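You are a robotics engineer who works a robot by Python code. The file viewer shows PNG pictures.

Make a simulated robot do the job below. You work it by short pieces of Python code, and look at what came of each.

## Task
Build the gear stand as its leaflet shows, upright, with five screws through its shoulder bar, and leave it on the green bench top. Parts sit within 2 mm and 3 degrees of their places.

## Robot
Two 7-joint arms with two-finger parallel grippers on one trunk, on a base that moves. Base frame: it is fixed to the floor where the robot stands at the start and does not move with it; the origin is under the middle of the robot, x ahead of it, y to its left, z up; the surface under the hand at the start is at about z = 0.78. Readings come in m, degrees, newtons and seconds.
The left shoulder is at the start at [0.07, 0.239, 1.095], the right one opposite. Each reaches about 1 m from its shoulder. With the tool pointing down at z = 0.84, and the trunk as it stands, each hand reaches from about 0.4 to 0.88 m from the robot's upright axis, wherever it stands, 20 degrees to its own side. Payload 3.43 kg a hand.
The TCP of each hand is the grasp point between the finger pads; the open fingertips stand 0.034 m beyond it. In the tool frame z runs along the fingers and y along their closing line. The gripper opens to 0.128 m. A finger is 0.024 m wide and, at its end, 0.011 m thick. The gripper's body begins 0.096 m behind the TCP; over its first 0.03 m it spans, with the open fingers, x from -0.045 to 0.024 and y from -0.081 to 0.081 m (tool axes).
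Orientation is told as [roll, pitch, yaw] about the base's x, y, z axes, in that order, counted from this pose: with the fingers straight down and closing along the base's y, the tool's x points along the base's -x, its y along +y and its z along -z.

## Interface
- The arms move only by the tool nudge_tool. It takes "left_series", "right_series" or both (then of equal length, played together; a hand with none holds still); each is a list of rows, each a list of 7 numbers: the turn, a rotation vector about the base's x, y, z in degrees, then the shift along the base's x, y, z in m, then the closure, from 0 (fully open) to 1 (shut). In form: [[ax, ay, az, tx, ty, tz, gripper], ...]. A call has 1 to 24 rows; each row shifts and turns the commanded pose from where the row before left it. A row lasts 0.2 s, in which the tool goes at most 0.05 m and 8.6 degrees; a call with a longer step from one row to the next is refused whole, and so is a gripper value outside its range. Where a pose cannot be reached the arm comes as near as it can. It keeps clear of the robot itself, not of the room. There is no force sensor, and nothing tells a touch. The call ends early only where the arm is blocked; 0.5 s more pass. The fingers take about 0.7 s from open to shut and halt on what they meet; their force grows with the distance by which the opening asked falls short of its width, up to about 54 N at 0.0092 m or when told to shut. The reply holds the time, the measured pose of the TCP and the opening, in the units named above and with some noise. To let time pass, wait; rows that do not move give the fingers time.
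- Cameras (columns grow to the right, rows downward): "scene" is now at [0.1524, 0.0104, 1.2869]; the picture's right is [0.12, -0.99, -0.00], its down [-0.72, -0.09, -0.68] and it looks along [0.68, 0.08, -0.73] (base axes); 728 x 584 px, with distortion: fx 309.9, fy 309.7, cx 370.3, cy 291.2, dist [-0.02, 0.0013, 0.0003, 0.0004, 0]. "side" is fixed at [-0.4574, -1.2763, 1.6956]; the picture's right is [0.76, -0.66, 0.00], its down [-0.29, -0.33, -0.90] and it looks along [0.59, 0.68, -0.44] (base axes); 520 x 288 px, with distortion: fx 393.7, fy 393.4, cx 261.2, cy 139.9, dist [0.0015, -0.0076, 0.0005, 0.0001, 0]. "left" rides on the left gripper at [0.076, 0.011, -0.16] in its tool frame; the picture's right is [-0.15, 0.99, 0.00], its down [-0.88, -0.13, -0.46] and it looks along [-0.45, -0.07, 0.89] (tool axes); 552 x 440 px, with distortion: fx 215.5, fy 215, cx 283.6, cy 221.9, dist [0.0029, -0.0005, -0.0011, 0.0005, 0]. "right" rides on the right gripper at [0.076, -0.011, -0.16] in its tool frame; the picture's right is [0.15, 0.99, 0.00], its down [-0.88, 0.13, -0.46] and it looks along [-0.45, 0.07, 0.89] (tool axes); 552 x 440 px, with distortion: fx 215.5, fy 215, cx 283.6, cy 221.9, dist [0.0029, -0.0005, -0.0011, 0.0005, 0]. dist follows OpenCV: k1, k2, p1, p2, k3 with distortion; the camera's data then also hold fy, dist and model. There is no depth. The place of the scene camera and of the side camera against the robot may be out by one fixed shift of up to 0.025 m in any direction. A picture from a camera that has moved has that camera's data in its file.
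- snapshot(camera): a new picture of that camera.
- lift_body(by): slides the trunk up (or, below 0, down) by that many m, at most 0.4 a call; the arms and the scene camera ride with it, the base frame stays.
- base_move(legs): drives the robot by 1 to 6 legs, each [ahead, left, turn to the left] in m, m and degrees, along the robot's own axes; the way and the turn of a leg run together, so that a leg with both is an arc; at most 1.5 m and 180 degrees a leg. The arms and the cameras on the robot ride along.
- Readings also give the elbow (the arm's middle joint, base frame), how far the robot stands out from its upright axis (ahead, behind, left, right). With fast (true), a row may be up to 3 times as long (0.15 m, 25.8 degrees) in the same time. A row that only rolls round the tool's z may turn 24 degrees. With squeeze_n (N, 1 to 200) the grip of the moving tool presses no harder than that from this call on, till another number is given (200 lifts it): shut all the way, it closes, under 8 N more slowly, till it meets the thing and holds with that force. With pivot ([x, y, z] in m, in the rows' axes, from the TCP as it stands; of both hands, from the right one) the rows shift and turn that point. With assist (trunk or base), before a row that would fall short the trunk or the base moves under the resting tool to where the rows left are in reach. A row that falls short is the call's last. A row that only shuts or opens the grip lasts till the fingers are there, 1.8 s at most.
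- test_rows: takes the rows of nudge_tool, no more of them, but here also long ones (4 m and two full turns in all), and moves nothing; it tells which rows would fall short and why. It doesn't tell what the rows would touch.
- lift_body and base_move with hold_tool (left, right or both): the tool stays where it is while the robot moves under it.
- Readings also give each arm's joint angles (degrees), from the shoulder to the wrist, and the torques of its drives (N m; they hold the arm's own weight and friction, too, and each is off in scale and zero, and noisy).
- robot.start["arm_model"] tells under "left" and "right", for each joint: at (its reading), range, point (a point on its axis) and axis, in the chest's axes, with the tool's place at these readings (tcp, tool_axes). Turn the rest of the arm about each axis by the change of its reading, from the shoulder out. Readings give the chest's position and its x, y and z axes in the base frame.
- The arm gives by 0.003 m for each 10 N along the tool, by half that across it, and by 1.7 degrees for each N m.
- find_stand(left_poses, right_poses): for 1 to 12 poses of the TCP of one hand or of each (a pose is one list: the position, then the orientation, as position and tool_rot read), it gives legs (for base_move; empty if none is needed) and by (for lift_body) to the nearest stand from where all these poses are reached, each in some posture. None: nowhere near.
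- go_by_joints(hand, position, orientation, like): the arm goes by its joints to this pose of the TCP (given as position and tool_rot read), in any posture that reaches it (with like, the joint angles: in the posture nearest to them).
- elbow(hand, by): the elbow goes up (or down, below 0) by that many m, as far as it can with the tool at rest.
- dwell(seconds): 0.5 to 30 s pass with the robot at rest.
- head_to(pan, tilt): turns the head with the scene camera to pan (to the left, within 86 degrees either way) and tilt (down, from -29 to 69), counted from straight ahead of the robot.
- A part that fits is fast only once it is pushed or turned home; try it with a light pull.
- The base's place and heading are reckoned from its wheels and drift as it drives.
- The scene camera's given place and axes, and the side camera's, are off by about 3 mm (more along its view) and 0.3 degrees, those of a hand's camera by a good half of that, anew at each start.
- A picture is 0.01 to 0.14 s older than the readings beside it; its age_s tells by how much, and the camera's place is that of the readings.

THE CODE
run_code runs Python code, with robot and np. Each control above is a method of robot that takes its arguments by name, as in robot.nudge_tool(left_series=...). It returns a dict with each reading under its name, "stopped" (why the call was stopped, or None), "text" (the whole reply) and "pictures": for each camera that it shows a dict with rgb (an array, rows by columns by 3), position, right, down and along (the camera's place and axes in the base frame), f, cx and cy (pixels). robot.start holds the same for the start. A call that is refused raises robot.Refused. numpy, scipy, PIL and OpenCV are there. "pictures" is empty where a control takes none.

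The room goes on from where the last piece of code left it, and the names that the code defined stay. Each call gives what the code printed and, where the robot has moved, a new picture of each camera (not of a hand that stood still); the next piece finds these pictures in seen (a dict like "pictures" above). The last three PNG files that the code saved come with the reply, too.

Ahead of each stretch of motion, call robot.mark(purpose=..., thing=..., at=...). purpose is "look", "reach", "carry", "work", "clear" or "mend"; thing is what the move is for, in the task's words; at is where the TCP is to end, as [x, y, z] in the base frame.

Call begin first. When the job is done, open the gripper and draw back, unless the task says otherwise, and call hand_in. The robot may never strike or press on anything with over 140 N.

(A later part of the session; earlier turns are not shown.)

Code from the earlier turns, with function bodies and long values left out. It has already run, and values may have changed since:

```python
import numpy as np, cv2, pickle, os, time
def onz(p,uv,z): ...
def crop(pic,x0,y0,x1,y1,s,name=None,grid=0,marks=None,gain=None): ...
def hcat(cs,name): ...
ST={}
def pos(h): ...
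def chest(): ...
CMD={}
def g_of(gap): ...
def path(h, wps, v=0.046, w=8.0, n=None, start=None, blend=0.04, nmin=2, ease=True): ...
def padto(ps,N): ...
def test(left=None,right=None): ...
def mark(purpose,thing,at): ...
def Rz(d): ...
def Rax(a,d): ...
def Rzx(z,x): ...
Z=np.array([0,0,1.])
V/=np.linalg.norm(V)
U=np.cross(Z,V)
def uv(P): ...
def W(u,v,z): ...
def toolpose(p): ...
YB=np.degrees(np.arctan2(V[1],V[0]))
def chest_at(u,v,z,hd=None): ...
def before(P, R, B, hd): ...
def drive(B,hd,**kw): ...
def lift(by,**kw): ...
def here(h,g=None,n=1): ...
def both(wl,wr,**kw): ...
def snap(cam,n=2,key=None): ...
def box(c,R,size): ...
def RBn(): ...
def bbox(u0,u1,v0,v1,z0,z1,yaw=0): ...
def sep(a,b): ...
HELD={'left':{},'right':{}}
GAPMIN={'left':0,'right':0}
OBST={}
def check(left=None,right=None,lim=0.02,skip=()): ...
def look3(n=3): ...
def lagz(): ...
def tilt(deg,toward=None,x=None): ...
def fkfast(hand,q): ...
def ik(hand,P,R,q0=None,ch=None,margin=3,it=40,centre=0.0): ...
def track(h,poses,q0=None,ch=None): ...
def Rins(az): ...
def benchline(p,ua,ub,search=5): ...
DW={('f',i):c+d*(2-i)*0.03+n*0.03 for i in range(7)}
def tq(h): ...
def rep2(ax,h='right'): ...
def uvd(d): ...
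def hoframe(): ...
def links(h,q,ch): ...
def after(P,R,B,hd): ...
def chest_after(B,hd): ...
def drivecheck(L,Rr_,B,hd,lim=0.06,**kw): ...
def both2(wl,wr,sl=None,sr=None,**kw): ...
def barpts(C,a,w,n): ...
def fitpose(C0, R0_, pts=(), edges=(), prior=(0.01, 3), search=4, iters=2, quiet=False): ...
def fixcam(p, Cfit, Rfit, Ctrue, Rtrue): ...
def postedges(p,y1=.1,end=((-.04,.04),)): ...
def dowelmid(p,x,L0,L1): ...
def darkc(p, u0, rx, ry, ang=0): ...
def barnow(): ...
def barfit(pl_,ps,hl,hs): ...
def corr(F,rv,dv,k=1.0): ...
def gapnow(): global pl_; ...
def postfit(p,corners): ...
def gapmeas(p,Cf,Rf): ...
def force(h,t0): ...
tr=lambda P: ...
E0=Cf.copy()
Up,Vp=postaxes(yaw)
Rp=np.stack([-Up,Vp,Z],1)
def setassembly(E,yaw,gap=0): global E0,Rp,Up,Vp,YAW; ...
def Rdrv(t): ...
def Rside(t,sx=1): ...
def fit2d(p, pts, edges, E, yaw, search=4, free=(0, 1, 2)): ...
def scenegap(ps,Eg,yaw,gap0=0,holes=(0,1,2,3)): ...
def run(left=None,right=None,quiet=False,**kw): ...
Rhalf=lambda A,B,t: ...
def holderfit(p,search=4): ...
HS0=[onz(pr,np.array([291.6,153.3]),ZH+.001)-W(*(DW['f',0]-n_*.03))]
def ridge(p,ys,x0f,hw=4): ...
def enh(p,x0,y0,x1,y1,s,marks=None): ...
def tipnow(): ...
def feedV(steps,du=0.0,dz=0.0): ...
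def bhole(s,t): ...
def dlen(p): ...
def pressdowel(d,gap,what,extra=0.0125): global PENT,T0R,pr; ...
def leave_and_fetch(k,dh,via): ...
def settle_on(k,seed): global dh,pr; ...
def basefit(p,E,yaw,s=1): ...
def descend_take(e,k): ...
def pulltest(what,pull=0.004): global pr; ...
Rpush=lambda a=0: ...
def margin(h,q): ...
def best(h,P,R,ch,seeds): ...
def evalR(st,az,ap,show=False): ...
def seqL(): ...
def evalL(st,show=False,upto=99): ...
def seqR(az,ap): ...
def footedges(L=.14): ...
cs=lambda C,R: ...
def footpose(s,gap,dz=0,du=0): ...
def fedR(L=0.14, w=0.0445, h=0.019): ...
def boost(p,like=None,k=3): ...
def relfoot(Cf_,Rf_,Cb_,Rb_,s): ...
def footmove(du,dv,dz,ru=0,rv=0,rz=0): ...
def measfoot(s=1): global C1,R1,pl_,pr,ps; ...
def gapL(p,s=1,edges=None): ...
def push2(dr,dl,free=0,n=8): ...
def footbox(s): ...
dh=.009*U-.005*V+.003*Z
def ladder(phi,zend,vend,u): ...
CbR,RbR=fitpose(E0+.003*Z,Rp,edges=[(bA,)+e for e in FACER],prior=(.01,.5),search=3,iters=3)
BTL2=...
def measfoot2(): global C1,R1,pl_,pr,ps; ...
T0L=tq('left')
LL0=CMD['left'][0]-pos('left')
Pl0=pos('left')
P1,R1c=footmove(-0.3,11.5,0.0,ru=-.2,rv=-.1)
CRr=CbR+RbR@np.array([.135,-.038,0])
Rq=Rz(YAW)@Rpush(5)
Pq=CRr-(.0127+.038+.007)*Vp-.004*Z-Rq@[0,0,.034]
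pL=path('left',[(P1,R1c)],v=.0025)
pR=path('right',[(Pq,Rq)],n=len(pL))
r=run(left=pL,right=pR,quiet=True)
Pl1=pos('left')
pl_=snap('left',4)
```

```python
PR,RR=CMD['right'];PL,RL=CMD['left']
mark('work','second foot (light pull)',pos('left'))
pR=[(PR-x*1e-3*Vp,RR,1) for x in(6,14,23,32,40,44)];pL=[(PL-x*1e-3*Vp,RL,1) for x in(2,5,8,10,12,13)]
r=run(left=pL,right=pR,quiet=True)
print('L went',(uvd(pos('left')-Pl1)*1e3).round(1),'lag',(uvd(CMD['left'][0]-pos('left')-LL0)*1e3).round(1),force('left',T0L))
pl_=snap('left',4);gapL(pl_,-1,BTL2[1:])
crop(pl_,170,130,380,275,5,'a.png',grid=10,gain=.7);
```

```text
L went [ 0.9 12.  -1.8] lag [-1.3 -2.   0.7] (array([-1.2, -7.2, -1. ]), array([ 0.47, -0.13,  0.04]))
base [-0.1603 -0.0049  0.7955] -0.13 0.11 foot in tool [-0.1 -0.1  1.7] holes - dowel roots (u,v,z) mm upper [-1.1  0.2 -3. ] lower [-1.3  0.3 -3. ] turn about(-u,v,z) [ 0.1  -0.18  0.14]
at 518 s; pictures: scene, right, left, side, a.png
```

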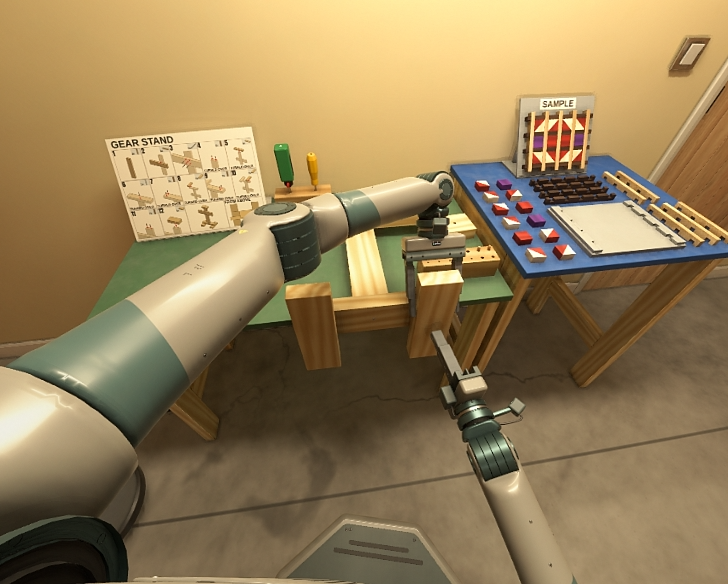

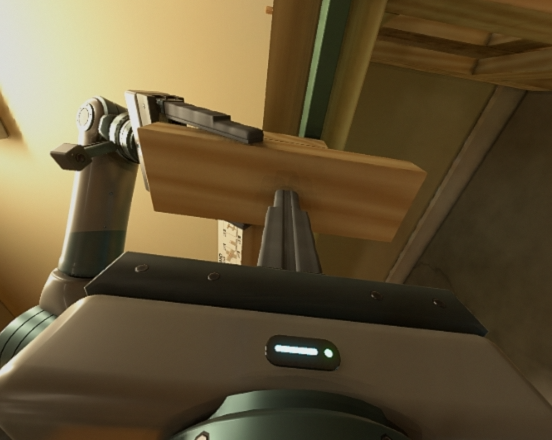

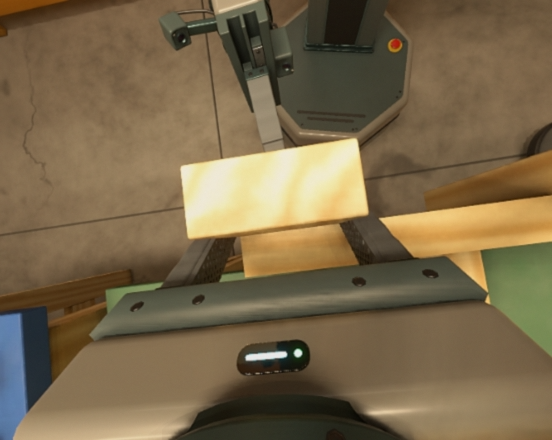

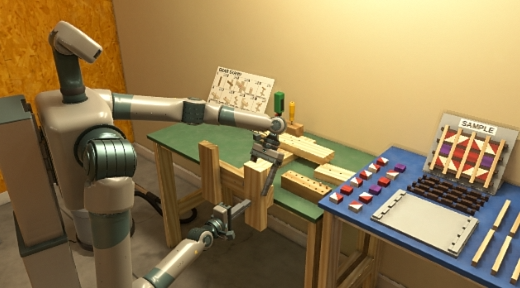

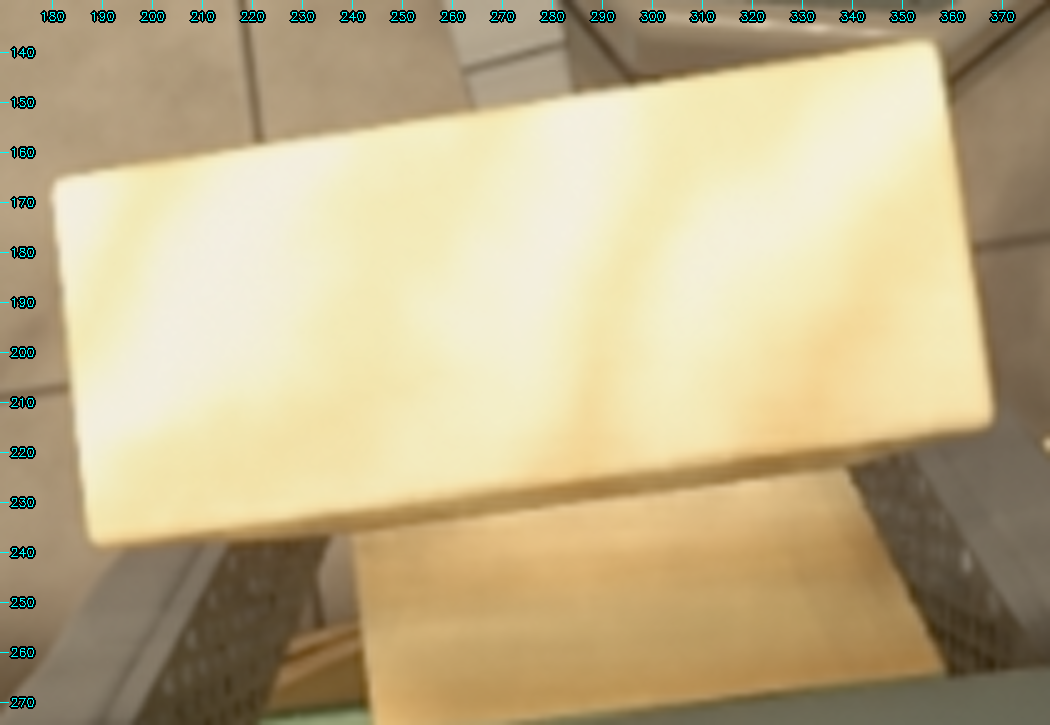

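```python
ps=snap('scene',5)
setassembly(W(-.1605,-.004,.7955),0.0);OBST['footL']=footbox(1);OBST['footR']=footbox(-1);OBST.pop('bd3');OBST.pop('bd4')
parts={'post':([0,.242,0],[.089,.484,.038]),'shoulder':([0,.341,.038],[.42,.089,.038]),'basebar':([0,-.019,0],[.36,.038,.089]),'footL':([-.135,-.057,0],[.089,.038,.28]),'footR':([.135,-.057,0],[.089,.038,.28])}
vol={k:np.prod(v[1]) for k,v in parts.items()};GM=sum(vol[k]*np.array(parts[k][0]) for k in parts)/sum(vol.values());print(GM,sum(vol.values()))
def asmpose(th,G,R0=None):
    R=Rax(U,-th)@(Rp if R0 is None else R0);return G-R@GM,R
def grips(sL=.225,sR=.055,tL=-8,tR=4):
    o={}
    for h,s,t in(('left',sL,tL),('right',sR,tR)):
        R=Rz(YAW)@tilt(t);P=E0+s*Vp+(.0215+.012*abs(np.sin(np.radians(t))))*Z;o[h]=(Rp.T@(P-E0),Rp.T@R)
    return o
def handsat(E,R,g): return {h:(E+R@g[h][0],R@g[h][1]) for h in g}
def erectseq(lift_,uS,vS,n=18):
    G0=E0+Rp@GM;g0=uv(G0);S=[]
    for th in np.linspace(0,90,n+1):
        t=th/90;sm=lambda a,b,x:np.clip((x-a)/(b-a),0,1)**2*(3-2*np.clip((x-a)/(b-a),0,1))
        z0=g0[2]+.012+lift_;need=.7765+.035+(GM[1]+.076)*np.sin(np.radians(th))+(.14+GM[2])*np.cos(np.radians(th))
        z=need+max(0,z0-(.7765+.035+.14+GM[2]))*(1-sm(0,45,th))
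        S.append(asmpose(th,W(g0[0]+(uS-g0[0])*sm(3,60,th),g0[1]-.006+(vS-GM[2]-g0[1]+.006)*sm(20,90,th),z)))
    return S
def evalE(bu,bv,lift_,uS,vS,g,show=False):
    ch0=chest_at(bu,bv,1.2);ch1=chest_at(bu,bv,1.2+lift_);S=erectseq(lift_,uS,vS);S.append((S[-1][0]-.035*Z,S[-1][1]));out={}
    for h,seed in(('left',[75,30,-75,70,85,-95,50]),('right',[75,45,-75,100,-80,-95,50])):
        P,R=handsat(E0,Rp,g)[h]
        cands=[ik(h,P,R,np.array(s,float),ch0) for s in([seed,[70,45,-70,100,70,-90,60]] if h=='right' else [seed])]
        for q,e in cands:
            Q=[q];em=e
            for E,Ra in S:
                P,R=handsat(E,Ra,g)[h];q,e=ik(h,P,R,q,ch1,margin=3,it=20);Q.append(q);em=max(em,e)
            Q=np.array(Q);print(h,'err',round(em,4),'margin',round(min(margin(h,q) for q in Q)),'step',np.abs(np.diff(Q,axis=0)).max().round(0),Q[0].round(0),Q[10].round(0),Q[-1].round(0),links(h,Q[0],ch0),links(h,Q[-1],ch1))
g=grips()
for a in[(-.13,-.44,.2,-.05,.19),(-.13,-.44,.16,-.05,.19),(-.16,-.46,.2,-.05,.19)]:
    print(a);evalE(*a,g)
```

```text
[0.     0.1215 0.0087] 0.006168768
(-0.13, -0.44, 0.2, -0.05, 0.19)
left err 0.0 margin 12 step 8.0 [ 73.   3. -82.  60.  78. -92.  56.] [ 79.  26. -88. 116.  43. -91.  89.] [  65.   25. -113.  119.  -26. -101.  107.] [[0.1, 0.04, 1.08], [-0.16, 0.25, 1.05]] [[0.27, -0.01, 1.22], [-0.05, -0.07, 1.11]]
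right err 0.0905 margin 3 step 13.0 [   8.  -20.  -17.  115.  -22. -112.    7.] [  1. -15. -41. 117. -38. -84.  26.] [  10.   -6.  -50.   68. -100.  -52.  107.] [[-0.21, -0.28, 0.81], [-0.16, -0.0, 0.99]] [[-0.3, -0.28, 0.99], [-0.05, -0.07, 0.89]]
right err 0.0001 margin 8 step 8.0 [ 62.  21. -81. 114.  62. -99.  88.] [  62.    7. -103.  117.   12. -107.  106.] [  50.   -5. -127.   68.  -31.  -99.  129.] [[-0.49, -0.0, 1.02], [-0.16, 0.03, 1.05]] [[-0.3, -0.06, 1.12], [-0.05, -0.07, 0.89]]
(-0.13, -0.44, 0.16, -0.05, 0.19)
left err 0.0 margin 10 step 9.0 [ 73.   3. -82.  60.  78. -92.  56.] [ 82.  26. -86. 117.  47. -94.  88.] [  69.   26. -112.  124.  -22. -104.  106.] [[0.1, 0.04, 1.08], [-0.16, 0.25, 1.05]] [[0.27, -0.0, 1.21], [-0.05, -0.07, 1.11]]
right err 0.0905 margin 3 step 12.0 [   8.  -20.  -17.  115.  -22. -112.    7.] [  4. -17. -42. 121. -38. -91.  24.] [  9.  -5. -51.  77. -94. -51.  98.] [[-0.21, -0.28, 0.81], [-0.16, -0.0, 0.99]] [[-0.31, -0.28, 0.95], [-0.05, -0.07, 0.89]]
right err 0.0001 margin 5 step 7.0 [ 62.  21. -81. 114.  62. -99.  88.] [  66.    6. -100.  120.   17. -110.  107.] [  55.   -4. -128.   77.  -28. -104.  126.] [[-0.49, -0.0, 1.02], [-0.16, 0.03, 1.05]] [[-0.31, -0.03, 1.1], [-0.05, -0.07, 0.89]]
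(-0.16, -0.46, 0.2, -0.05, 0.19)
left err 0.0 margin 18 step 9.0 [ 73.   5. -82.  57.  78. -92.  52.] [ 78.  30. -87. 115.  43. -88.  85.] [  61.   31. -107.  118.  -28.  -94.  104.] [[0.08, 0.02, 1.08], [-0.16, 0.25, 1.05]] [[0.27, -0.06, 1.21], [-0.05, -0.07, 1.11]]
right err 0.0866 margin 3 step 12.0 [  13.  -20.  -19.  109.  -19. -112.   13.] [  6. -16. -43. 111. -38. -86.  31.] [ 15.  -9. -56.  60. -96. -56. 110.] [[-0.24, -0.27, 0.82], [-0.17, 0.01, 1.0]] [[-0.3, -0.26, 1.0], [-0.05, -0.07, 0.89]]
right err 0.0002 margin 11 step 8.0 [ 63.  17. -81. 108.  62. -98.  86.] [  63.    3. -102.  111.   14. -104.  106.] [  50.  -10. -127.   60.  -29.  -95.  130.] [[-0.49, -0.01, 1.02], [-0.16, 0.03, 1.05]] [[-0.3, -0.08, 1.12], [-0.05, -0.07, 0.89]]
at 518 s; pictures: none, as the robot has not moved
```

```python
g=grips(.225,.06,-6,6)
BE=W(-.15,-.455,0);HE=YB
HA=handsat(E0,Rp,g)
hovL=(HA['left'][0]+.17*Z,Rz(YAW)@tilt(0));hovR=(HA['right'][0]+.17*Z+.0*V,Rz(YAW)@tilt(15))
Lpre=before(*hovL,BE,HE);Rpre=before(*hovR,BE,HE);print(uv(Lpre[0]),uv(Rpre[0]))
HELD['left'].clear();GAPMIN['left']=0
PL,RL=CMD['left'];PR,RR=CMD['right'];gF=g_of(.106);sL=(PL+.002*V,RL,gF);gP=g_of(.114)
wl=[(PL+.018*V+.04*Z,RL,gF),(PL+.05*V+.10*Z,tilt(-18),gF),(Lpre[0],Lpre[1],gP)]
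wr=[(PR-.05*V+.03*Z,RR,1),(W(-.28,-.2,.93),Rhalf(RR,Rpre[1],.55),.6),(Rpre[0],Rpre[1],gP)]
pL,pR=both2(wl,wr,sL,None,blend=.025);pL=[(PL+.002*V,RL,1),sL]+pL;pR=here('right')*2+pR
check(pL,pR,frm=2,lim=.04);test(pL,pR);track('left',pL);track('right',pR)
drivecheck(pL[-1],pR[-1],BE,HE)
```

```text
[-0.2423  0.0177  0.9883] [-0.2028 -0.1425  0.9883]
rows 21 near: l.tip+1/footR 8@2, l.tip+1/basebar 8@2, l.fin+1/footR 8@2, l.tip-1/footR 8@9, l.tip-1/basebar 8@2, l.fin-1/footR 9@2, l.fin+1/basebar 21@2, l.fin-1/basebar 21@2, r.tip+1/footR 22@2, r.tip-1/footR 22@2, l.body/footR 28@2
right hand would fall short: row 12, 15, 16, 17, 18, 19, 20 (row 12: joint 4 at its end (1 is at the shoulder); short by 0.014 m and 8.0 degrees; another posture of the arm reaches the last pose; with assist the robot looks for a place from which the rows are in reach)
left max err 0.0002 at 17 end [ 91.  10. -87.  74.  90. -93.  64.] min [  77.   -5.  -87.   41.   90. -101.   62.] max [ 91.  10. -84.  74. 104. -93.  66.] step 3.0
right max err 0.1424 at 20 end [  15.  -20.  -26.  126.  -25. -112.    9.] min [ -21.  -20.  -31.  113.  -44. -112.  -72.] max [ 15.  12. -16. 141. -12.  -8.   9.] step 14.0
rows 12 near: r.tip-1/footR 17@4, r.tip+1/footL 39@7, l.tip-1/footR 39@1, l.cam/r.aux 50@1, r.fin-1/footR 54@5, l.cam/r.wrist 56@1, l.fin-1/footR 58@1
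at 518 s; pictures: scene, side
```

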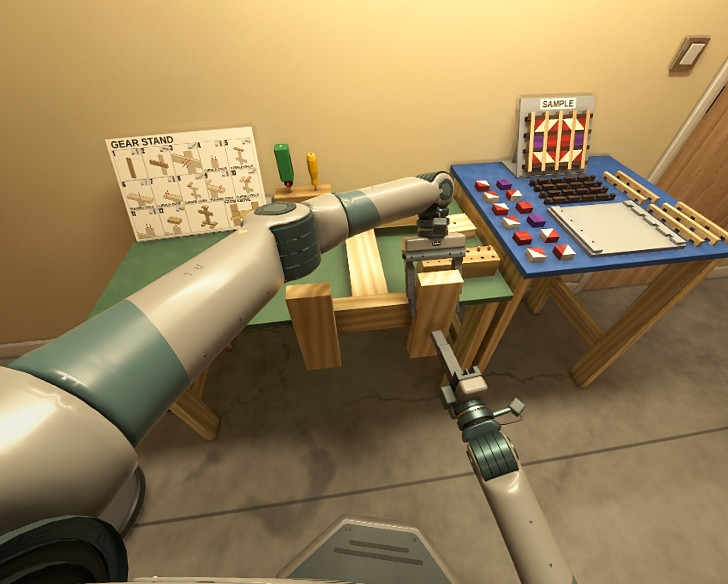

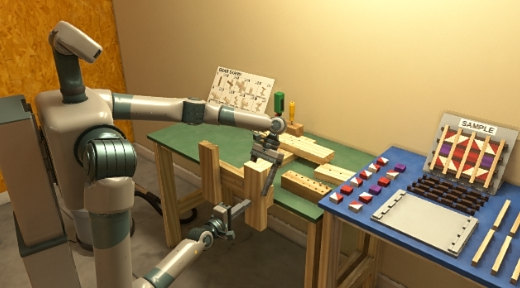

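```python
ch=chest();qa=np.array(ST['right_joint angles'])
qb,e=ik('right',Rpre[0],Rpre[1],np.array([80,25,-85,114,62,-95,88.]),ch);print(qb.round(0),e,links('right',qb,ch))
def fkw(h,q,ch=None):
    c,A=ch or chest();p,r=fkfast(h,q)[:2];return c+A@p,A@r
for t in np.linspace(0,1,7):
    q=qa+t*(qb-qa);P,R=fkw('right',q);print(round(t,2),uv(P).round(2),uvd(R[:,2]).round(2),links('right',q,ch))
cands={}
for nm,via in{'a':[(PR-.05*V+.02*Z,RR,1),(W(-.27,-.19,.86),Rins(80),.7),(W(-.22,-.17,.96),Rins(35),.4),(W(-.2,-.15,.99),Rz(90)@tilt(0)@Rax([0,1,0],0),gP)],
 'b':[(PR-.05*V+.02*Z,RR,1),(W(-.25,-.19,.86),Rzx(V*.3+U,V-.3*U),.7),(W(-.21,-.17,.96),Rzx(U*.7-Z*.7+.1*V,V),.4),(W(-.2,-.15,.99),Rzx(-Z+.15*V,-U),gP)],
 'c':[(PR-.05*V+.02*Z,RR,1),(W(-.26,-.19,.87),Rzx(V*.6+U*.7-.3*Z,-Z),.7),(W(-.22,-.16,.96),Rzx(U*.5-Z*.7+.4*V,-V-.5*Z),.4)]}.items():
    p_=path('right',via+[(Rpre[0],Rpre[1],gP)],blend=.025);cands[nm]=p_;print(nm,len(p_));test(right=p_);track('right',p_)
```

```text
[  83.   18.  -80.  121.   73. -103.   99.] 3.999493255251164e-06 [[-0.52, -0.25, 1.16], [-0.19, -0.2, 1.22]]
0.0 [-0.3  -0.14  0.8 ] [0.1  0.99 0.  ] [[-0.37, -0.71, 0.78], [-0.32, -0.37, 0.8]]
0.17 [-0.23 -0.06  0.86] [ 0.27  0.96 -0.04] [[-0.4, -0.59, 0.78], [-0.29, -0.29, 0.87]]
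0.33 [-0.15 -0.03  0.92] [ 0.49  0.86 -0.15] [[-0.43, -0.49, 0.81], [-0.26, -0.23, 0.96]]
0.5 [-0.09 -0.04  0.95] [ 0.64  0.69 -0.35] [[-0.46, -0.39, 0.87], [-0.24, -0.2, 1.04]]
0.67 [-0.07 -0.08  0.96] [ 0.61  0.5  -0.62] [[-0.48, -0.32, 0.95], [-0.21, -0.19, 1.11]]
0.83 [-0.11 -0.11  0.96] [ 0.36  0.35 -0.87] [[-0.5, -0.27, 1.05], [-0.2, -0.19, 1.17]]
1.0 [-0.2  -0.14  0.99] [-0.06  0.25 -0.97] [[-0.52, -0.25, 1.16], [-0.19, -0.2, 1.22]]
a 39
right hand would fall short: row 8, 9, 10 (row 8: joint 4 at its end (1 is at the shoulder); short by 0.013 m and 5.0 degrees; another posture of the arm reaches the last pose; with assist the robot looks for a place from which the rows are in reach)
right max err 0.0198 at 12 end [  75.   16.  -71.  121.   69. -112.   95.] min [ -18.   11.  -85.  112.  -12. -112.  -77.] max [ 77.  54. -19. 141.  83.  -5.  95.] step 12.0
b 43
right hand would fall short: row 18, 19, 20, 21, 22, 23, 24 (row 18: joint 3, 7 at its end (1 is at the shoulder); short by 0.002 m and 8.0 degrees; another posture of the arm reaches the last pose; with assist the robot looks for a place from which the rows are in reach)
right max err 0.1827 at 38 end [ 139.   -6. -144.  121.  104.  -27.  100.] min [ -18.   -6. -144.  106. -108.  -27.  -73.] max [139.  53. -19. 129. 104.  45. 169.] step 117.0
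c 27
every row is in reach
right max err 0.0002 at 26 end [  75.   16.  -71.  121.   69. -112.   95.] min [ -18.   11.  -71.  116.  -12. -112.  -73.] max [ 75.  32. -19. 136.  69.  -8.  95.] step 13.0
at 518 s; pictures: scene, side
```

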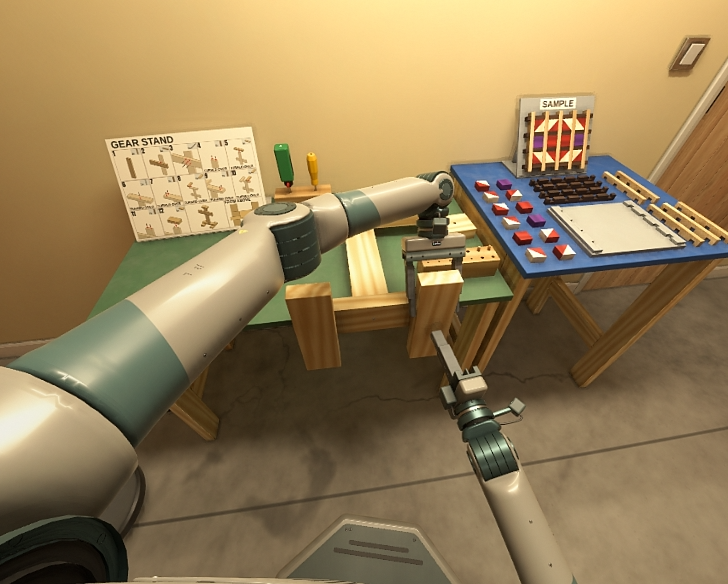

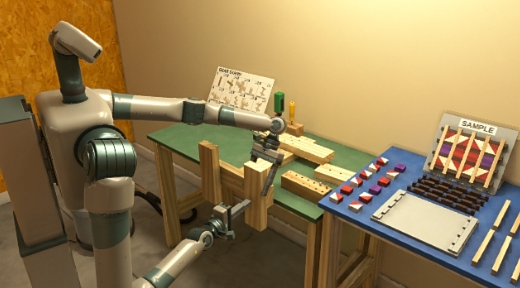

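```python
hovL=(HA['left'][0]+.175*Z,Rz(YAW)@tilt(0));hovR=(HA['right'][0]+.18*Z+.0*V,Rz(YAW)@tilt(18))
Lpre=before(*hovL,BE,HE);Rpre=before(*hovR,BE,HE)
wl=[(PL+.018*V+.04*Z,RL,gF),(PL+.05*V+.10*Z,tilt(-18),gF),(Lpre[0]-.02*U,Lpre[1],gF),(Lpre[0],Lpre[1],gP)]
wr=[(PR-.05*V+.02*Z,RR,1),(W(-.26,-.19,.87),Rzx(V*.6+U*.7-.3*Z,-Z),.7),(W(-.22,-.165,.97),Rzx(U*.5-Z*.7+.4*V,-V-.5*Z),.4),(Rpre[0],Rpre[1],gP)]
pR=path('right',wr,blend=.025);pL=path('left',wl,start=sL,blend=.025,n=12);pL=[(PL+.002*V,RL,1),sL]+pL;pL=padto(pL,len(pR))
check(pL,pR,frm=2,lim=.04);test(pL,pR);drivecheck(pL[-1],pR[-1],BE,HE)
# emulate: descend, (trunk lift = no arm motion), turn
LIFT=.2;S=erectseq(LIFT,-.05,.19,9)
def pre(h,E,R,dz): P,Rr=handsat(E,R,g)[h];return before(P-dz*Z,Rr,BE,HE)+(1,)
tl=[pL[i] for i in(3,8,len(pL)-1)]+[pL[-1]]*5+[pre('left',E0,Rp,0)]+[pre('left',E,R,LIFT) for E,R in S]+[pre('left',S[-1][0]-.035*Z,S[-1][1],LIFT)]
tr=[pR[i] for i in(3,6,9,12,15,19,23,len(pR)-1)]+[pre('right',E0,Rp,0)]+[pre('right',E,R,LIFT) for E,R in S]+[pre('right',S[-1][0]-.035*Z,S[-1][1],LIFT)]
print(len(tl),len(tr));test(tl,tr)
```

```text
rows 27 near: l.tip+1/footR 8@2, l.tip-1/footR 8@6, l.fin+1/footR 8@2, l.tip+1/basebar 8@2, l.tip-1/basebar 8@2, l.fin-1/footR 9@2, l.fin+1/basebar 22@2, l.fin-1/basebar 22@2, l.body/footR 30@2
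every row is in reach
rows 12 near: r.tip-1/footR 27@4, l.tip-1/footR 39@1, r.tip+1/footL 41@7, l.cam/r.aux 55@1
20 20
every row is in reach
at 518 s; pictures: scene, side
```

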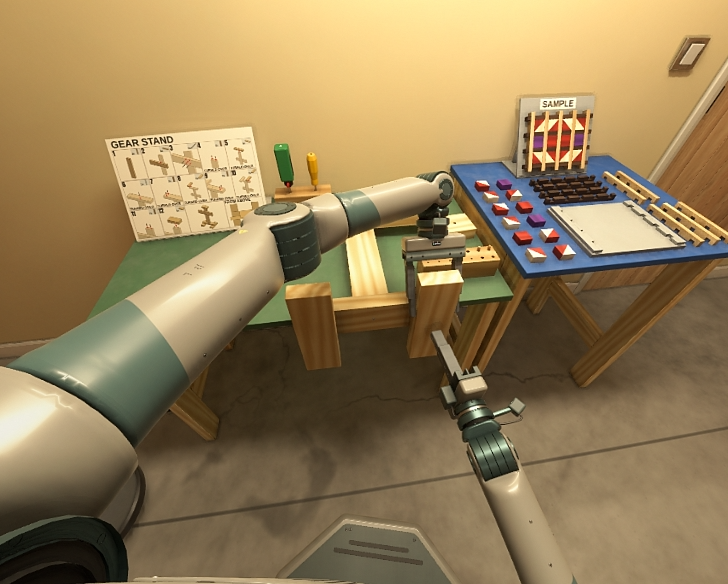

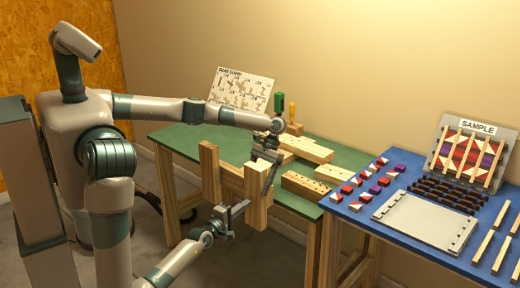

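```python
mark('clear','second foot',Lpre[0])
r=run(left=pL,right=pR,quiet=True);print(r['stopped'],ST['left_joint angles'],ST['right_joint angles'])
assert r['stopped'] is None and np.linalg.norm(pos('right')-Rpre[0])<.006
psF=snap('scene',4)
mark('reach','post, with both hands',hovR[0])
drive(BE,HE)
pr,pl_,ps=look3(4)
```

```text
None [91.2, 10.0, -87.2, 75.0, 90.2, -93.3, 65.5] [74.8, 14.6, -69.2, 122.9, 66.8, -115.8, 96.9]
left [ 0.6308 -0.1237  0.9949] [0.1, 0.2, 6.4] gap 0.114 err mm [0. 0. 0.] deg [0. 0. 0.] q [91.3, 10.0, -87.2, 75.2, 90.3, -93.3, 65.7]
right [ 0.4668 -0.14    1.0007] [-0.4, -18.1, 6.1] gap 0.1139 err mm [0. 0. 0.] deg [0. 0. 0.] q [74.8, 14.5, -69.1, 123.1, 66.9, -115.9, 97.0]
t 527.7 chest [-0.0334, -0.1843, 1.2019] base [-0.0362, -0.1864, 5.9]
base uv [-0.1521 -0.4538  0.    ]
at 528 s; pictures: scene, right, left, side
```

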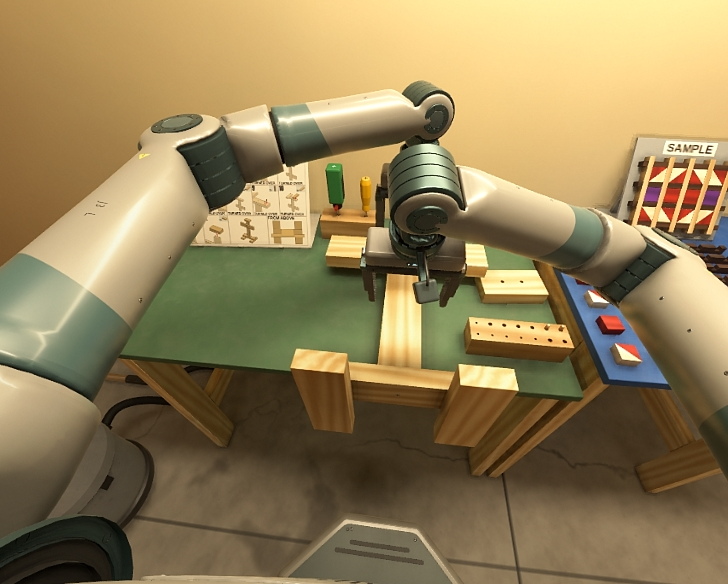

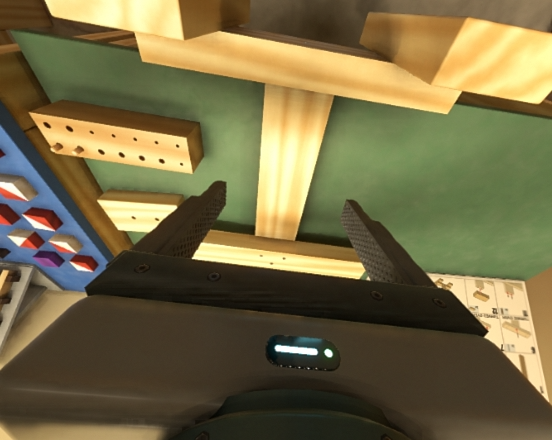

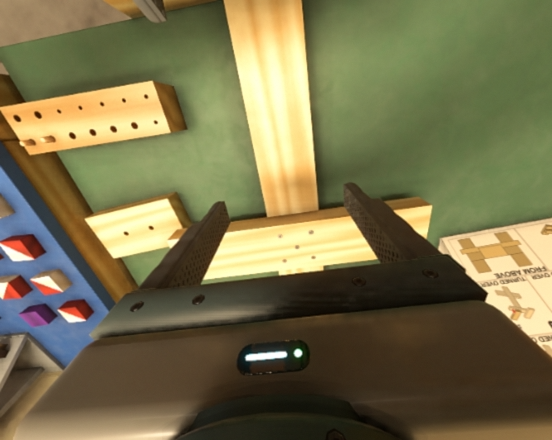

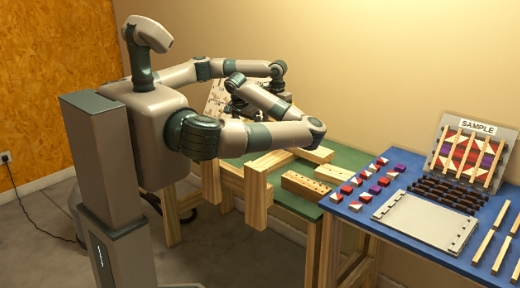

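```python
PE=[([-.0445,.07,.019],[-.0445,.27,.019]),([.0445,.07,.019],[.0445,.27,.019])]
CL_,yL,e=fit2d(pl_,[],PE+[([-.07,.2965,.057],[.07,.2965,.057]),([-.21,.305,.057],[-.21,.37,.057])],E0,YAW,search=8);print('left',uv(CL_),yL,e)
CR_,yR,e=fit2d(pr,[],[([-.0445,.02,.019],[-.0445,.25,.019]),([.0445,.02,.019],[.0445,.25,.019]),([-.17,0,.0445],[.17,0,.0445])],E0,YAW,search=8);print('right',uv(CR_),yR,e)
benchline(ps,.06,.4)
HS0[0]=dh;dhl=holderfit(pl_,6);HS0[0]=dh;dhr=holderfit(pr,6)
ch1=[darkc(pl_,u0,2.8,2,-15) for u0 in[(125.6,233),(151.5,227.8)]];CH=[onz(pl_,c,.8145) for c in ch1];print([uv(c).round(4) for c in CH])
crop(pl_,60,160,220,280,6,'a.png',grid=10,marks=np.array(ch1),gain=1.3);
```

```text
left [-0.1629 -0.003   0.7955] -0.5103867324756804 0.20040622934242103
right [-0.1625 -0.0061  0.7955] -0.5435400974308257 0.44031679701031634
scene bench edge v at u=0 -0.0039 ang -0.05 40 7.862338805940363e-05
holder shift u,v,z mm [ 4.1 -6.1 -3.7] 5 0.73
holder shift u,v,z mm [ 4.1 -5.7 -0.6] 5 0.5
[array([-0.4685,  0.2854,  0.8145]), array([-0.4191,  0.2815,  0.8145])]
at 528 s; pictures: a.png
```

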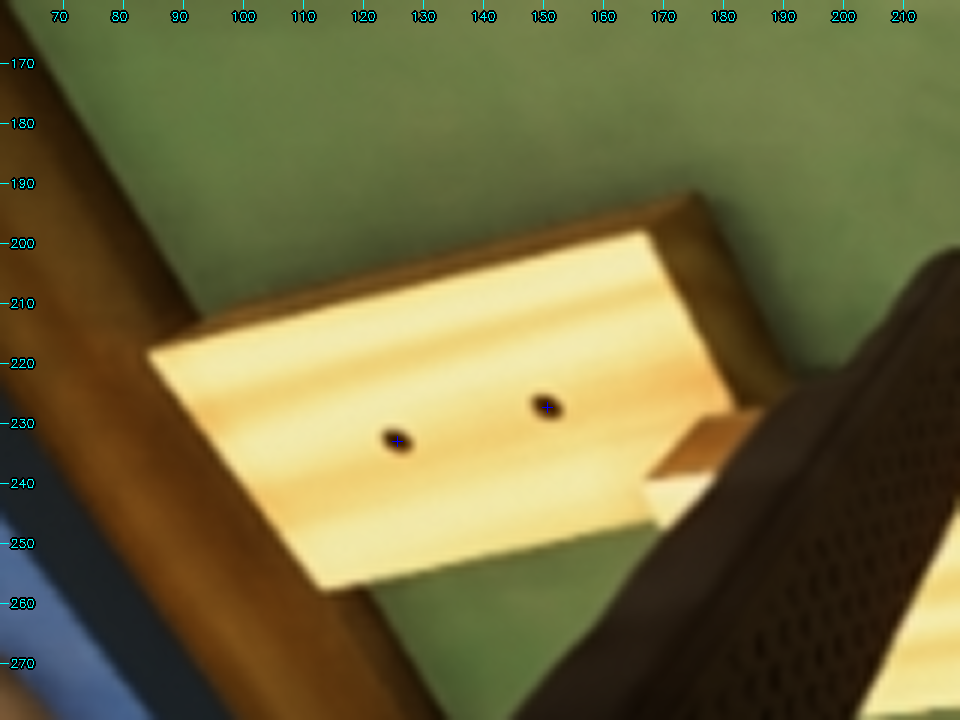

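```python
setassembly(W(-.1627,-.0045,.7955),-0.52);OBST['footL']=footbox(1);OBST['footR']=footbox(-1)
dh=.0041*U-.0058*V+.003*Z
OBST['holder']=box(W(*DW['f',3])+dh*[1,1,0]-.015*V-.03*Z,Rz(-1.5)@RBn(),[.215,.065,.06])
for k in[('f',5),('f',6)]: OBST['dw%s%d'%k]=box(W(*DW[k])+dh*[1,1,0]+.0067*Z,RBn(),[.008,.008,.0134])
cC=(CH[0]+CH[1])/2-.019*Z;ywC=np.degrees(np.arctan2(-(CH[1]-CH[0])@V,(CH[1]-CH[0])@U));print('cap',uv(cC),ywC)
OBST['cap']=box(cC,Rz(ywC)@RBn(),[.16,.089,.038])
OBST['block']=bbox(-.092,.098,.462,.535,.7765,.8465);OBST['yellow']=bbox(-.041-.019,-.041+.019,.48,.52,.8465,.975);OBST['driver']=bbox(.044-.025,.044+.025,.465,.525,.8465,.995)
g=grips(.225,.06,-6,6);HA=handsat(E0,Rp,g)
gG=g_of(.112)
pp=both([(HA['left'][0]+.05*Z,HA['left'][1],gG),HA['left']],[(HA['right'][0]+.05*Z,HA['right'][1],gG),HA['right']],v=.04)
check(**pp,lim=.03);test(**pp)
QL=track('left',pp['left']);QR=track('right',pp['right'])
S=erectseq(LIFT,-.05,.19,18);S.append((S[-1][0]-.035*Z,S[-1][1]))
ch1=(chest()[0]+LIFT*Z,chest()[1])
for h,Q in(('left',QL),('right',QR)):
    q=Q[-1] if np.ndim(Q)==2 else None
    track(h,[handsat(E,R,g)[h] for E,R in S],q0=q,ch=ch1)
def asmclear(S,lim=.05):
    o={}
    for i,(E,R) in enumerate(S):
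        for k,(c,sz) in parts.items():
            b=box(E+R@c,R,sz)
            for n,ob in OBST.items():
                if n in parts: continue
                d=sep(b,ob() if callable(ob) else ob)
                if d<o.get((k,n),(lim,))[0]: o[k,n]=(d,i)
    print(sorted([(k,round(v[0]*1e3),v[1]) for k,v in o.items()],key=lambda x:x[1]))
asmclear(S[:-1]);G0=E0+Rp@GM
asmclear([asmpose(0,G0-.006*V+(.012+dz)*Z) for dz in np.linspace(0,LIFT,11)],.03)
```

```text
cap [-0.4438  0.2834  0.7955] 4.503678368374618
rows 7 near: l.tip+1/bench 7@6, l.tip-1/bench 7@6, r.tip+1/bench 7@6, r.tip-1/bench 7@6, l.tip+1/post 11@4, r.tip+1/post 11@4, l.fin+1/post 12@6, r.fin+1/post 12@6, l.fin-1/post 12@6, r.fin-1/post 12@6, r.tip-1/post 12@4, l.tip-1/post 12@4
every row is in reach
left max err 0.0001 at 6 end [ 78.   6. -92.  61.  86. -84.  56.] min [ 78.   6. -92.  61.  86. -93.  56.] max [ 90.  10. -88.  73.  90. -84.  64.] step 3.0
right max err 0.0001 at 6 end [ 62.  18. -80. 110.  59. -99.  86.] min [  62.   16.  -80.  110.   59. -112.   86.] max [ 76.  18. -72. 122.  67. -99.  97.] step 3.0
left max err 0.0000 at 1 end [  71.   26. -121.  118.  -25. -102.  115.] min [  71.    7. -121.   64.  -25. -103.   58.] max [ 88.  31. -92. 126.  86. -81. 115.] step 8.0
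right max err 0.0000 at 19 end [  49.   -9. -126.   60.  -32.  -96.  130.] min [  49.   -9. -126.   60.  -32. -105.   88.] max [ 64.  18. -80. 121.  60. -96. 130.] step 8.0
[(('footR', 'holder'), 27, 6), (('footR', 'bench'), 33, 18), (('footL', 'bench'), 36, 9)]
[(('basebar', 'bench'), 6, 0), (('post', 'bench'), 12, 0), (('shoulder', 'cap'), 12, 0)]
at 528 s; pictures: scene, side
```

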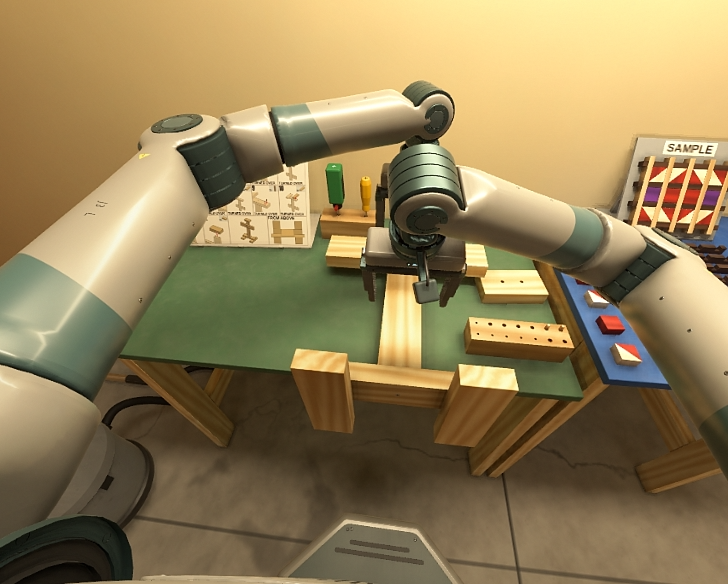

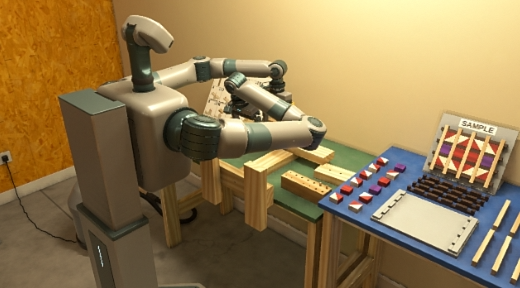

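```python
def ptbox(p,b): d=np.abs(b[1].T@(p-b[0]))-b[2];return np.linalg.norm(np.clip(d,0,None))
def armpts(h,q,ch):
    pts=ch[0]+fkfast(h,q)[2]@ch[1].T;return np.vstack([np.linspace(pts[1],pts[3],8),np.linspace(pts[3],pts[4],3),np.linspace(pts[4],pts[5],8)])
def armclear(h,Q,ch,boxes_list,r=.065):
    o={}
    for i,(q,bx) in enumerate(zip(Q,boxes_list)):
        A=armpts(h,q,ch)
        for k,b in bx.items():
            d=min(ptbox(p,b) for p in A)-r
            if d<o.get(k,(9,))[0]: o[k]=(d,i)
    print(h,sorted([(k,round(v[0]*1e3),v[1]) for k,v in o.items() if v[0]<.12],key=lambda x:x[1]))
abox=lambda E,R:{k:box(E+R@c,R,sz) for k,(c,sz) in parts.items()}
QQ={}
for h,Q in(('left',QL),('right',QR)):
    QQ[h]=track(h,[handsat(E,R,g)[h] for E,R in S],q0=Q[-1],ch=ch1);armclear(h,QQ[h],ch1,[abox(E,R) for E,R in S]);armclear(h,Q,chest(),[abox(E0,Rp)]*len(Q))
print('arm-arm',min(np.linalg.norm(armpts('left',a,ch1)[:,None]-armpts('right',b,ch1)[None],axis=2).min() for a,b in zip(QQ['left'],QQ['right'])))
```

```text
left max err 0.0000 at 1 end [  71.   26. -121.  118.  -25. -102.  115.] min [  71.    7. -121.   64.  -25. -103.   58.] max [ 88.  31. -92. 126.  86. -81. 115.] step 8.0
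left [('shoulder', 74, 18)]
left []
right max err 0.0000 at 19 end [  49.   -9. -126.   60.  -32.  -96.  130.] min [  49.   -9. -126.   60.  -32. -105.   88.] max [ 64.  18. -80. 121.  60. -96. 130.] step 8.0
right [('footR', 43, 0), ('footL', 100, 0), ('basebar', 115, 0)]
right [('footR', 43, 6), ('footL', 100, 6), ('basebar', 119, 6)]
arm-arm 0.1640331928188845
at 528 s; pictures: none, as the robot has not moved
```

```python
mark('reach','post, with both hands',HA['right'][0])
pL=pp['left']+[(HA['left'][0],HA['left'][1],g_of(.1)),(HA['left'][0],HA['left'][1],1)];pR=pp['right']+[(HA['right'][0],HA['right'][1],g_of(.1)),(HA['right'][0],HA['right'][1],1)]
r=run(left=pL,right=pR,quiet=True);print(r['stopped'],ST['left_joint angles'],ST['right_joint angles']);rep2(Z,'left');rep2(Z,'right')
pr0,pl0,ps=look3(4);T0L=tq('left');T0R=tq('right')
```

```text
None [77.8, 6.1, -92.4, 61.9, 85.7, -84.5, 56.4] [69.1, 18.5, -88.5, 109.8, 63.5, -91.8, 90.5]
t 531.1 tcp [-0.1648  0.2223  0.8164] lag uvz [ 0.1 -1.8  1.9] gap 0.0888 rot [ 0.2  0.  -0.1] other [-0.1641  0.0603  0.8165] tq [30.53 -2.03 12.97  3.2   0.94  1.07 -0.14]
t 531.1 tcp [-0.1641  0.0603  0.8165] lag uvz [ 0.8 -4.8  1.8] gap 0.0888 rot [-0.   0.2 -0.2] other [-0.1648  0.2223  0.8164] tq [26.27 -2.32  7.2   3.41 -0.11 -0.86 -0.01]
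at 531 s; pictures: scene, right, left, side
```

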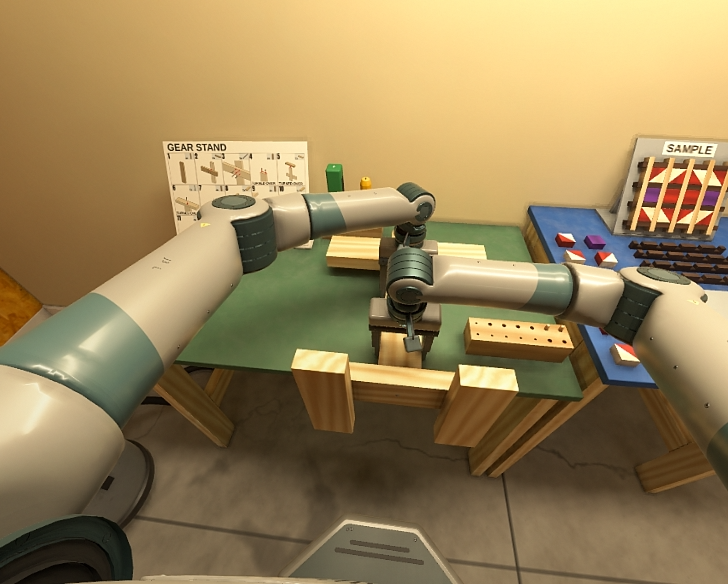

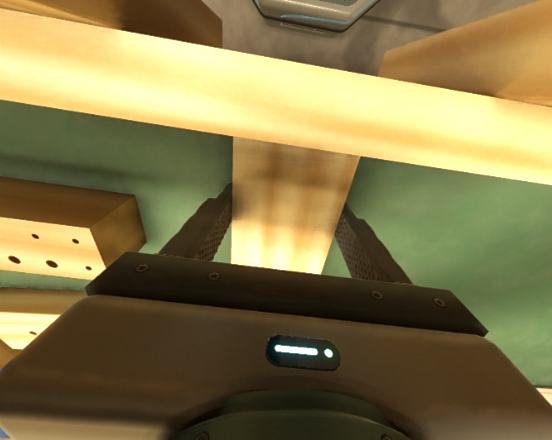

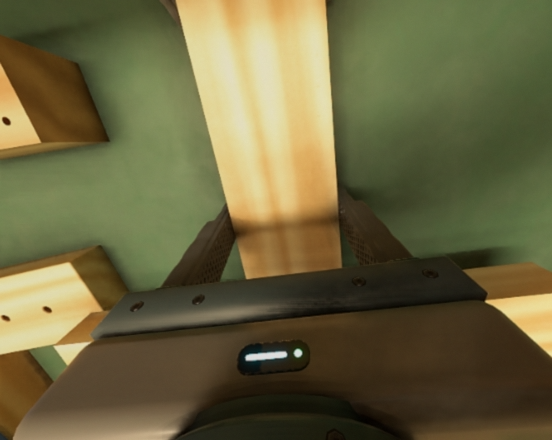

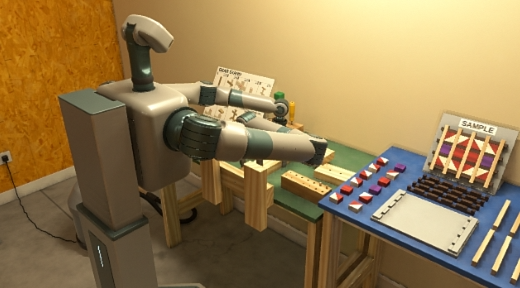

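```python
print(uv(toolpose(pr0)[0]),uv(toolpose(pl0)[0]))
mark('carry','gear stand, to stand it upright',W(-.05,.17,.912))
ds=[(.003,.001),(.008,.003),(.014,.006),(.02,.008)]
pL=[(HA['left'][0]+dz*Z-dv*V,HA['left'][1],1) for dz,dv in ds];pR=[(HA['right'][0]+dz*Z-dv*V,HA['right'][1],1) for dz,dv in ds]
r=run(left=pL,right=pR,quiet=True);print(r['stopped']);rep2(Z,'left');rep2(Z,'right');print(force('left',T0L),force('right',T0R))
pr,pl_,ps=look3(4)
def slip(p0,p,box_):
    x0,y0,x1,y1=box_;a=p0['rgb'][y0:y1,x0:x1].astype(np.float32).mean(2);b=p['rgb'][y0:y1,x0:x1].astype(np.float32).mean(2)
    return np.round(cv2.phaseCorrelate(a,b,cv2.createHanningWindow(a.shape[::-1],cv2.CV_32F))[0],2)
hcat([crop(pr0,150,20,450,280,2,grid=20),crop(pr,150,20,450,280,2,grid=20)],'a.png')
hcat([crop(pl0,150,20,450,280,2,grid=20),crop(pl_,150,20,450,280,2,grid=20)],'b.png')
```

```text
[-0.1648  0.0601  0.8149] [-0.1659  0.2231  0.8152]
None
t 532.5 tcp [-0.1667  0.2146  0.8314] lag uvz [ 2.  -2.2  6.9] gap 0.0888 rot [0.1 0.6 0.1] other [-0.1667  0.051   0.8354] tq [38.19  1.77 14.16  1.57 -0.63  0.22  0.22]
t 532.5 tcp [-0.1667  0.051   0.8354] lag uvz [ 3.5 -3.5  2.9] gap 0.0888 rot [-0.1  1.1 -0.1] other [-0.1667  0.2146  0.8314] tq [34.22 -5.35 15.73  6.51 -0.01 -0.27  0.12]
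(array([5. , 3.6, 9.2]), array([-0.29,  0.37,  0.29])) (array([ 2.1, -1.8, 22.7]), array([ 0.18,  0.12, -0.12]))
camera moved [ 0.3769 -0.1634  0.9863] [ 0.3768 -0.1632  0.9865]
at 533 s; pictures: scene, right, left, side, a.png, b.png
```

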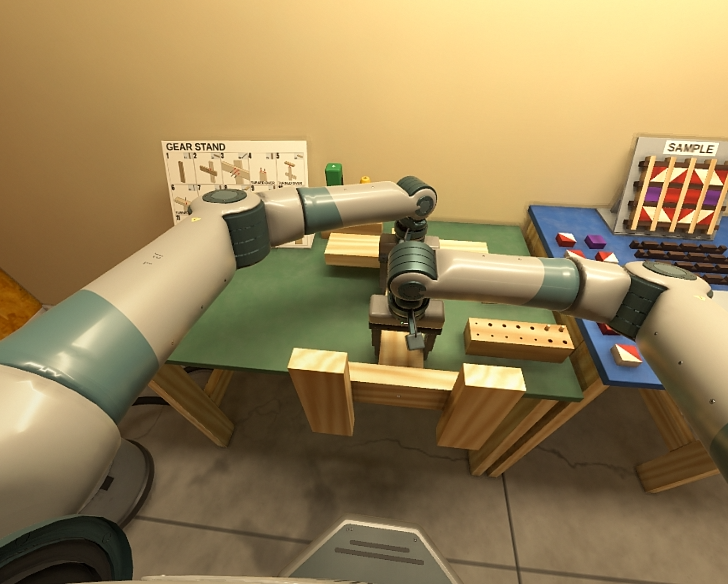

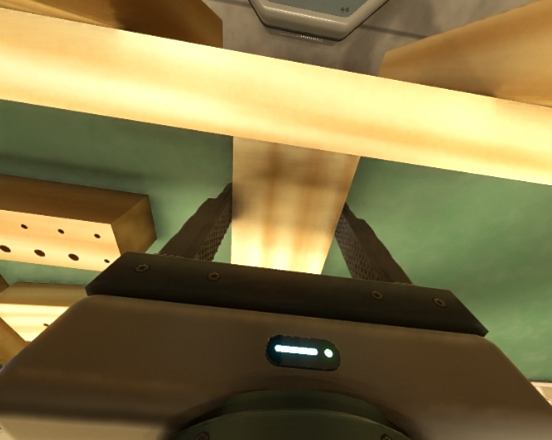

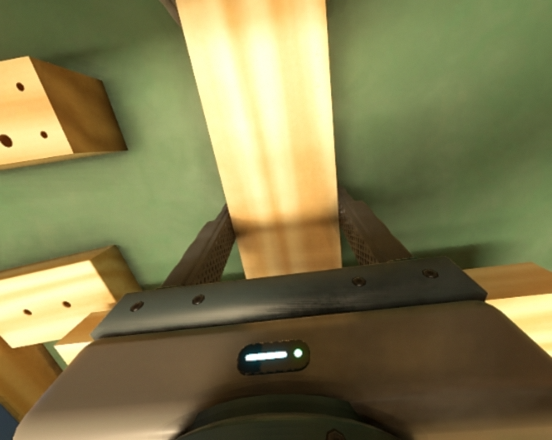

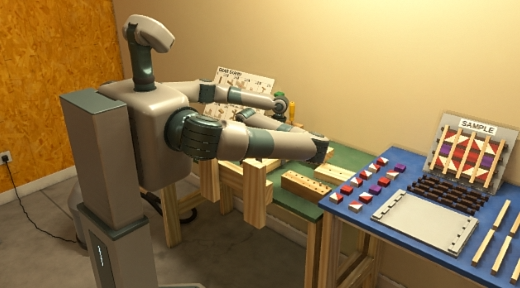

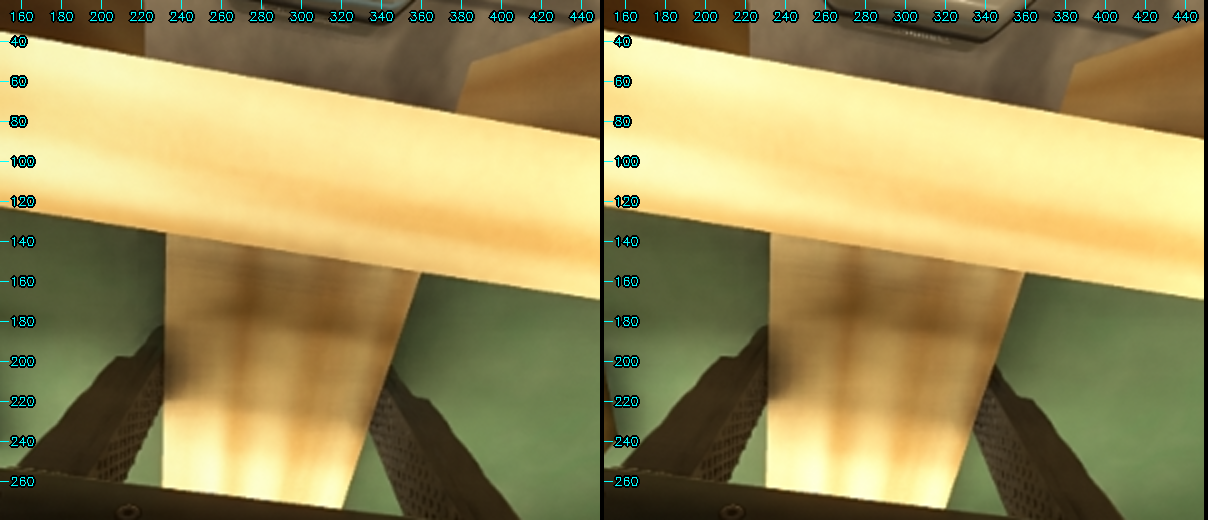

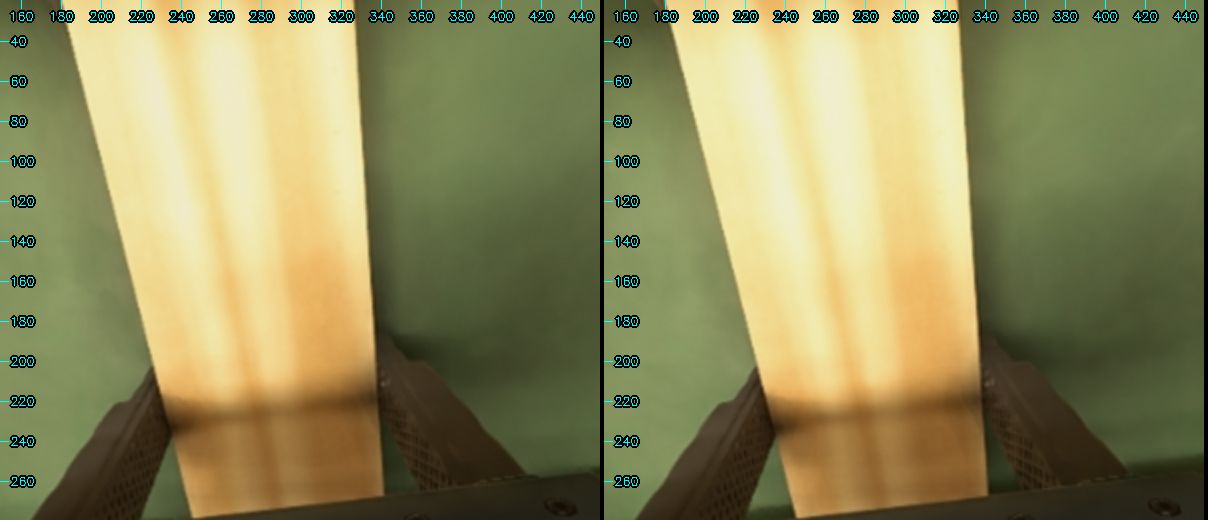

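```python
C0={h:(CMD[h][0].copy(),CMD[h][1].copy()) for h in('left','right')};M0={h:pos(h).copy() for h in C0};z0=ST['chest position'][2]
lift(LIFT)
print({h:(uvd(pos(h)-M0[h])*1e3).round(1) for h in C0},ST['chest position'][2]-z0)
pr,pl_,ps=look3(3)
hcat([crop(pr0,150,20,450,280,2,grid=20),crop(pr,150,20,450,280,2,grid=20)],'a.png')
```

```text
left [ 0.6299 -0.1231  1.0335] [0.3, 6.5, 6.2] gap 0.0888 err mm [0. 0. 0.] deg [0. 0. 0.] q [79.3, 7.5, -92.0, 66.2, 86.6, -86.0, 59.2]
right [ 0.4689 -0.1393  1.0366] [0.1, -5.6, 6.0] gap 0.0888 err mm [0. 0. 0.] deg [0. 0. 0.] q [70.2, 18.7, -87.2, 112.8, 65.3, -94.1, 92.5]
t 536.0 chest [-0.0277, -0.184, 1.4034] base [-0.036, -0.1864, 5.9]
{'left': array([  0.1,   0.5, 202.1]), 'right': array([  2.7,   2.3, 201.2])} 0.20019999999999993
at 536 s; pictures: scene, right, left, side, a.png
```

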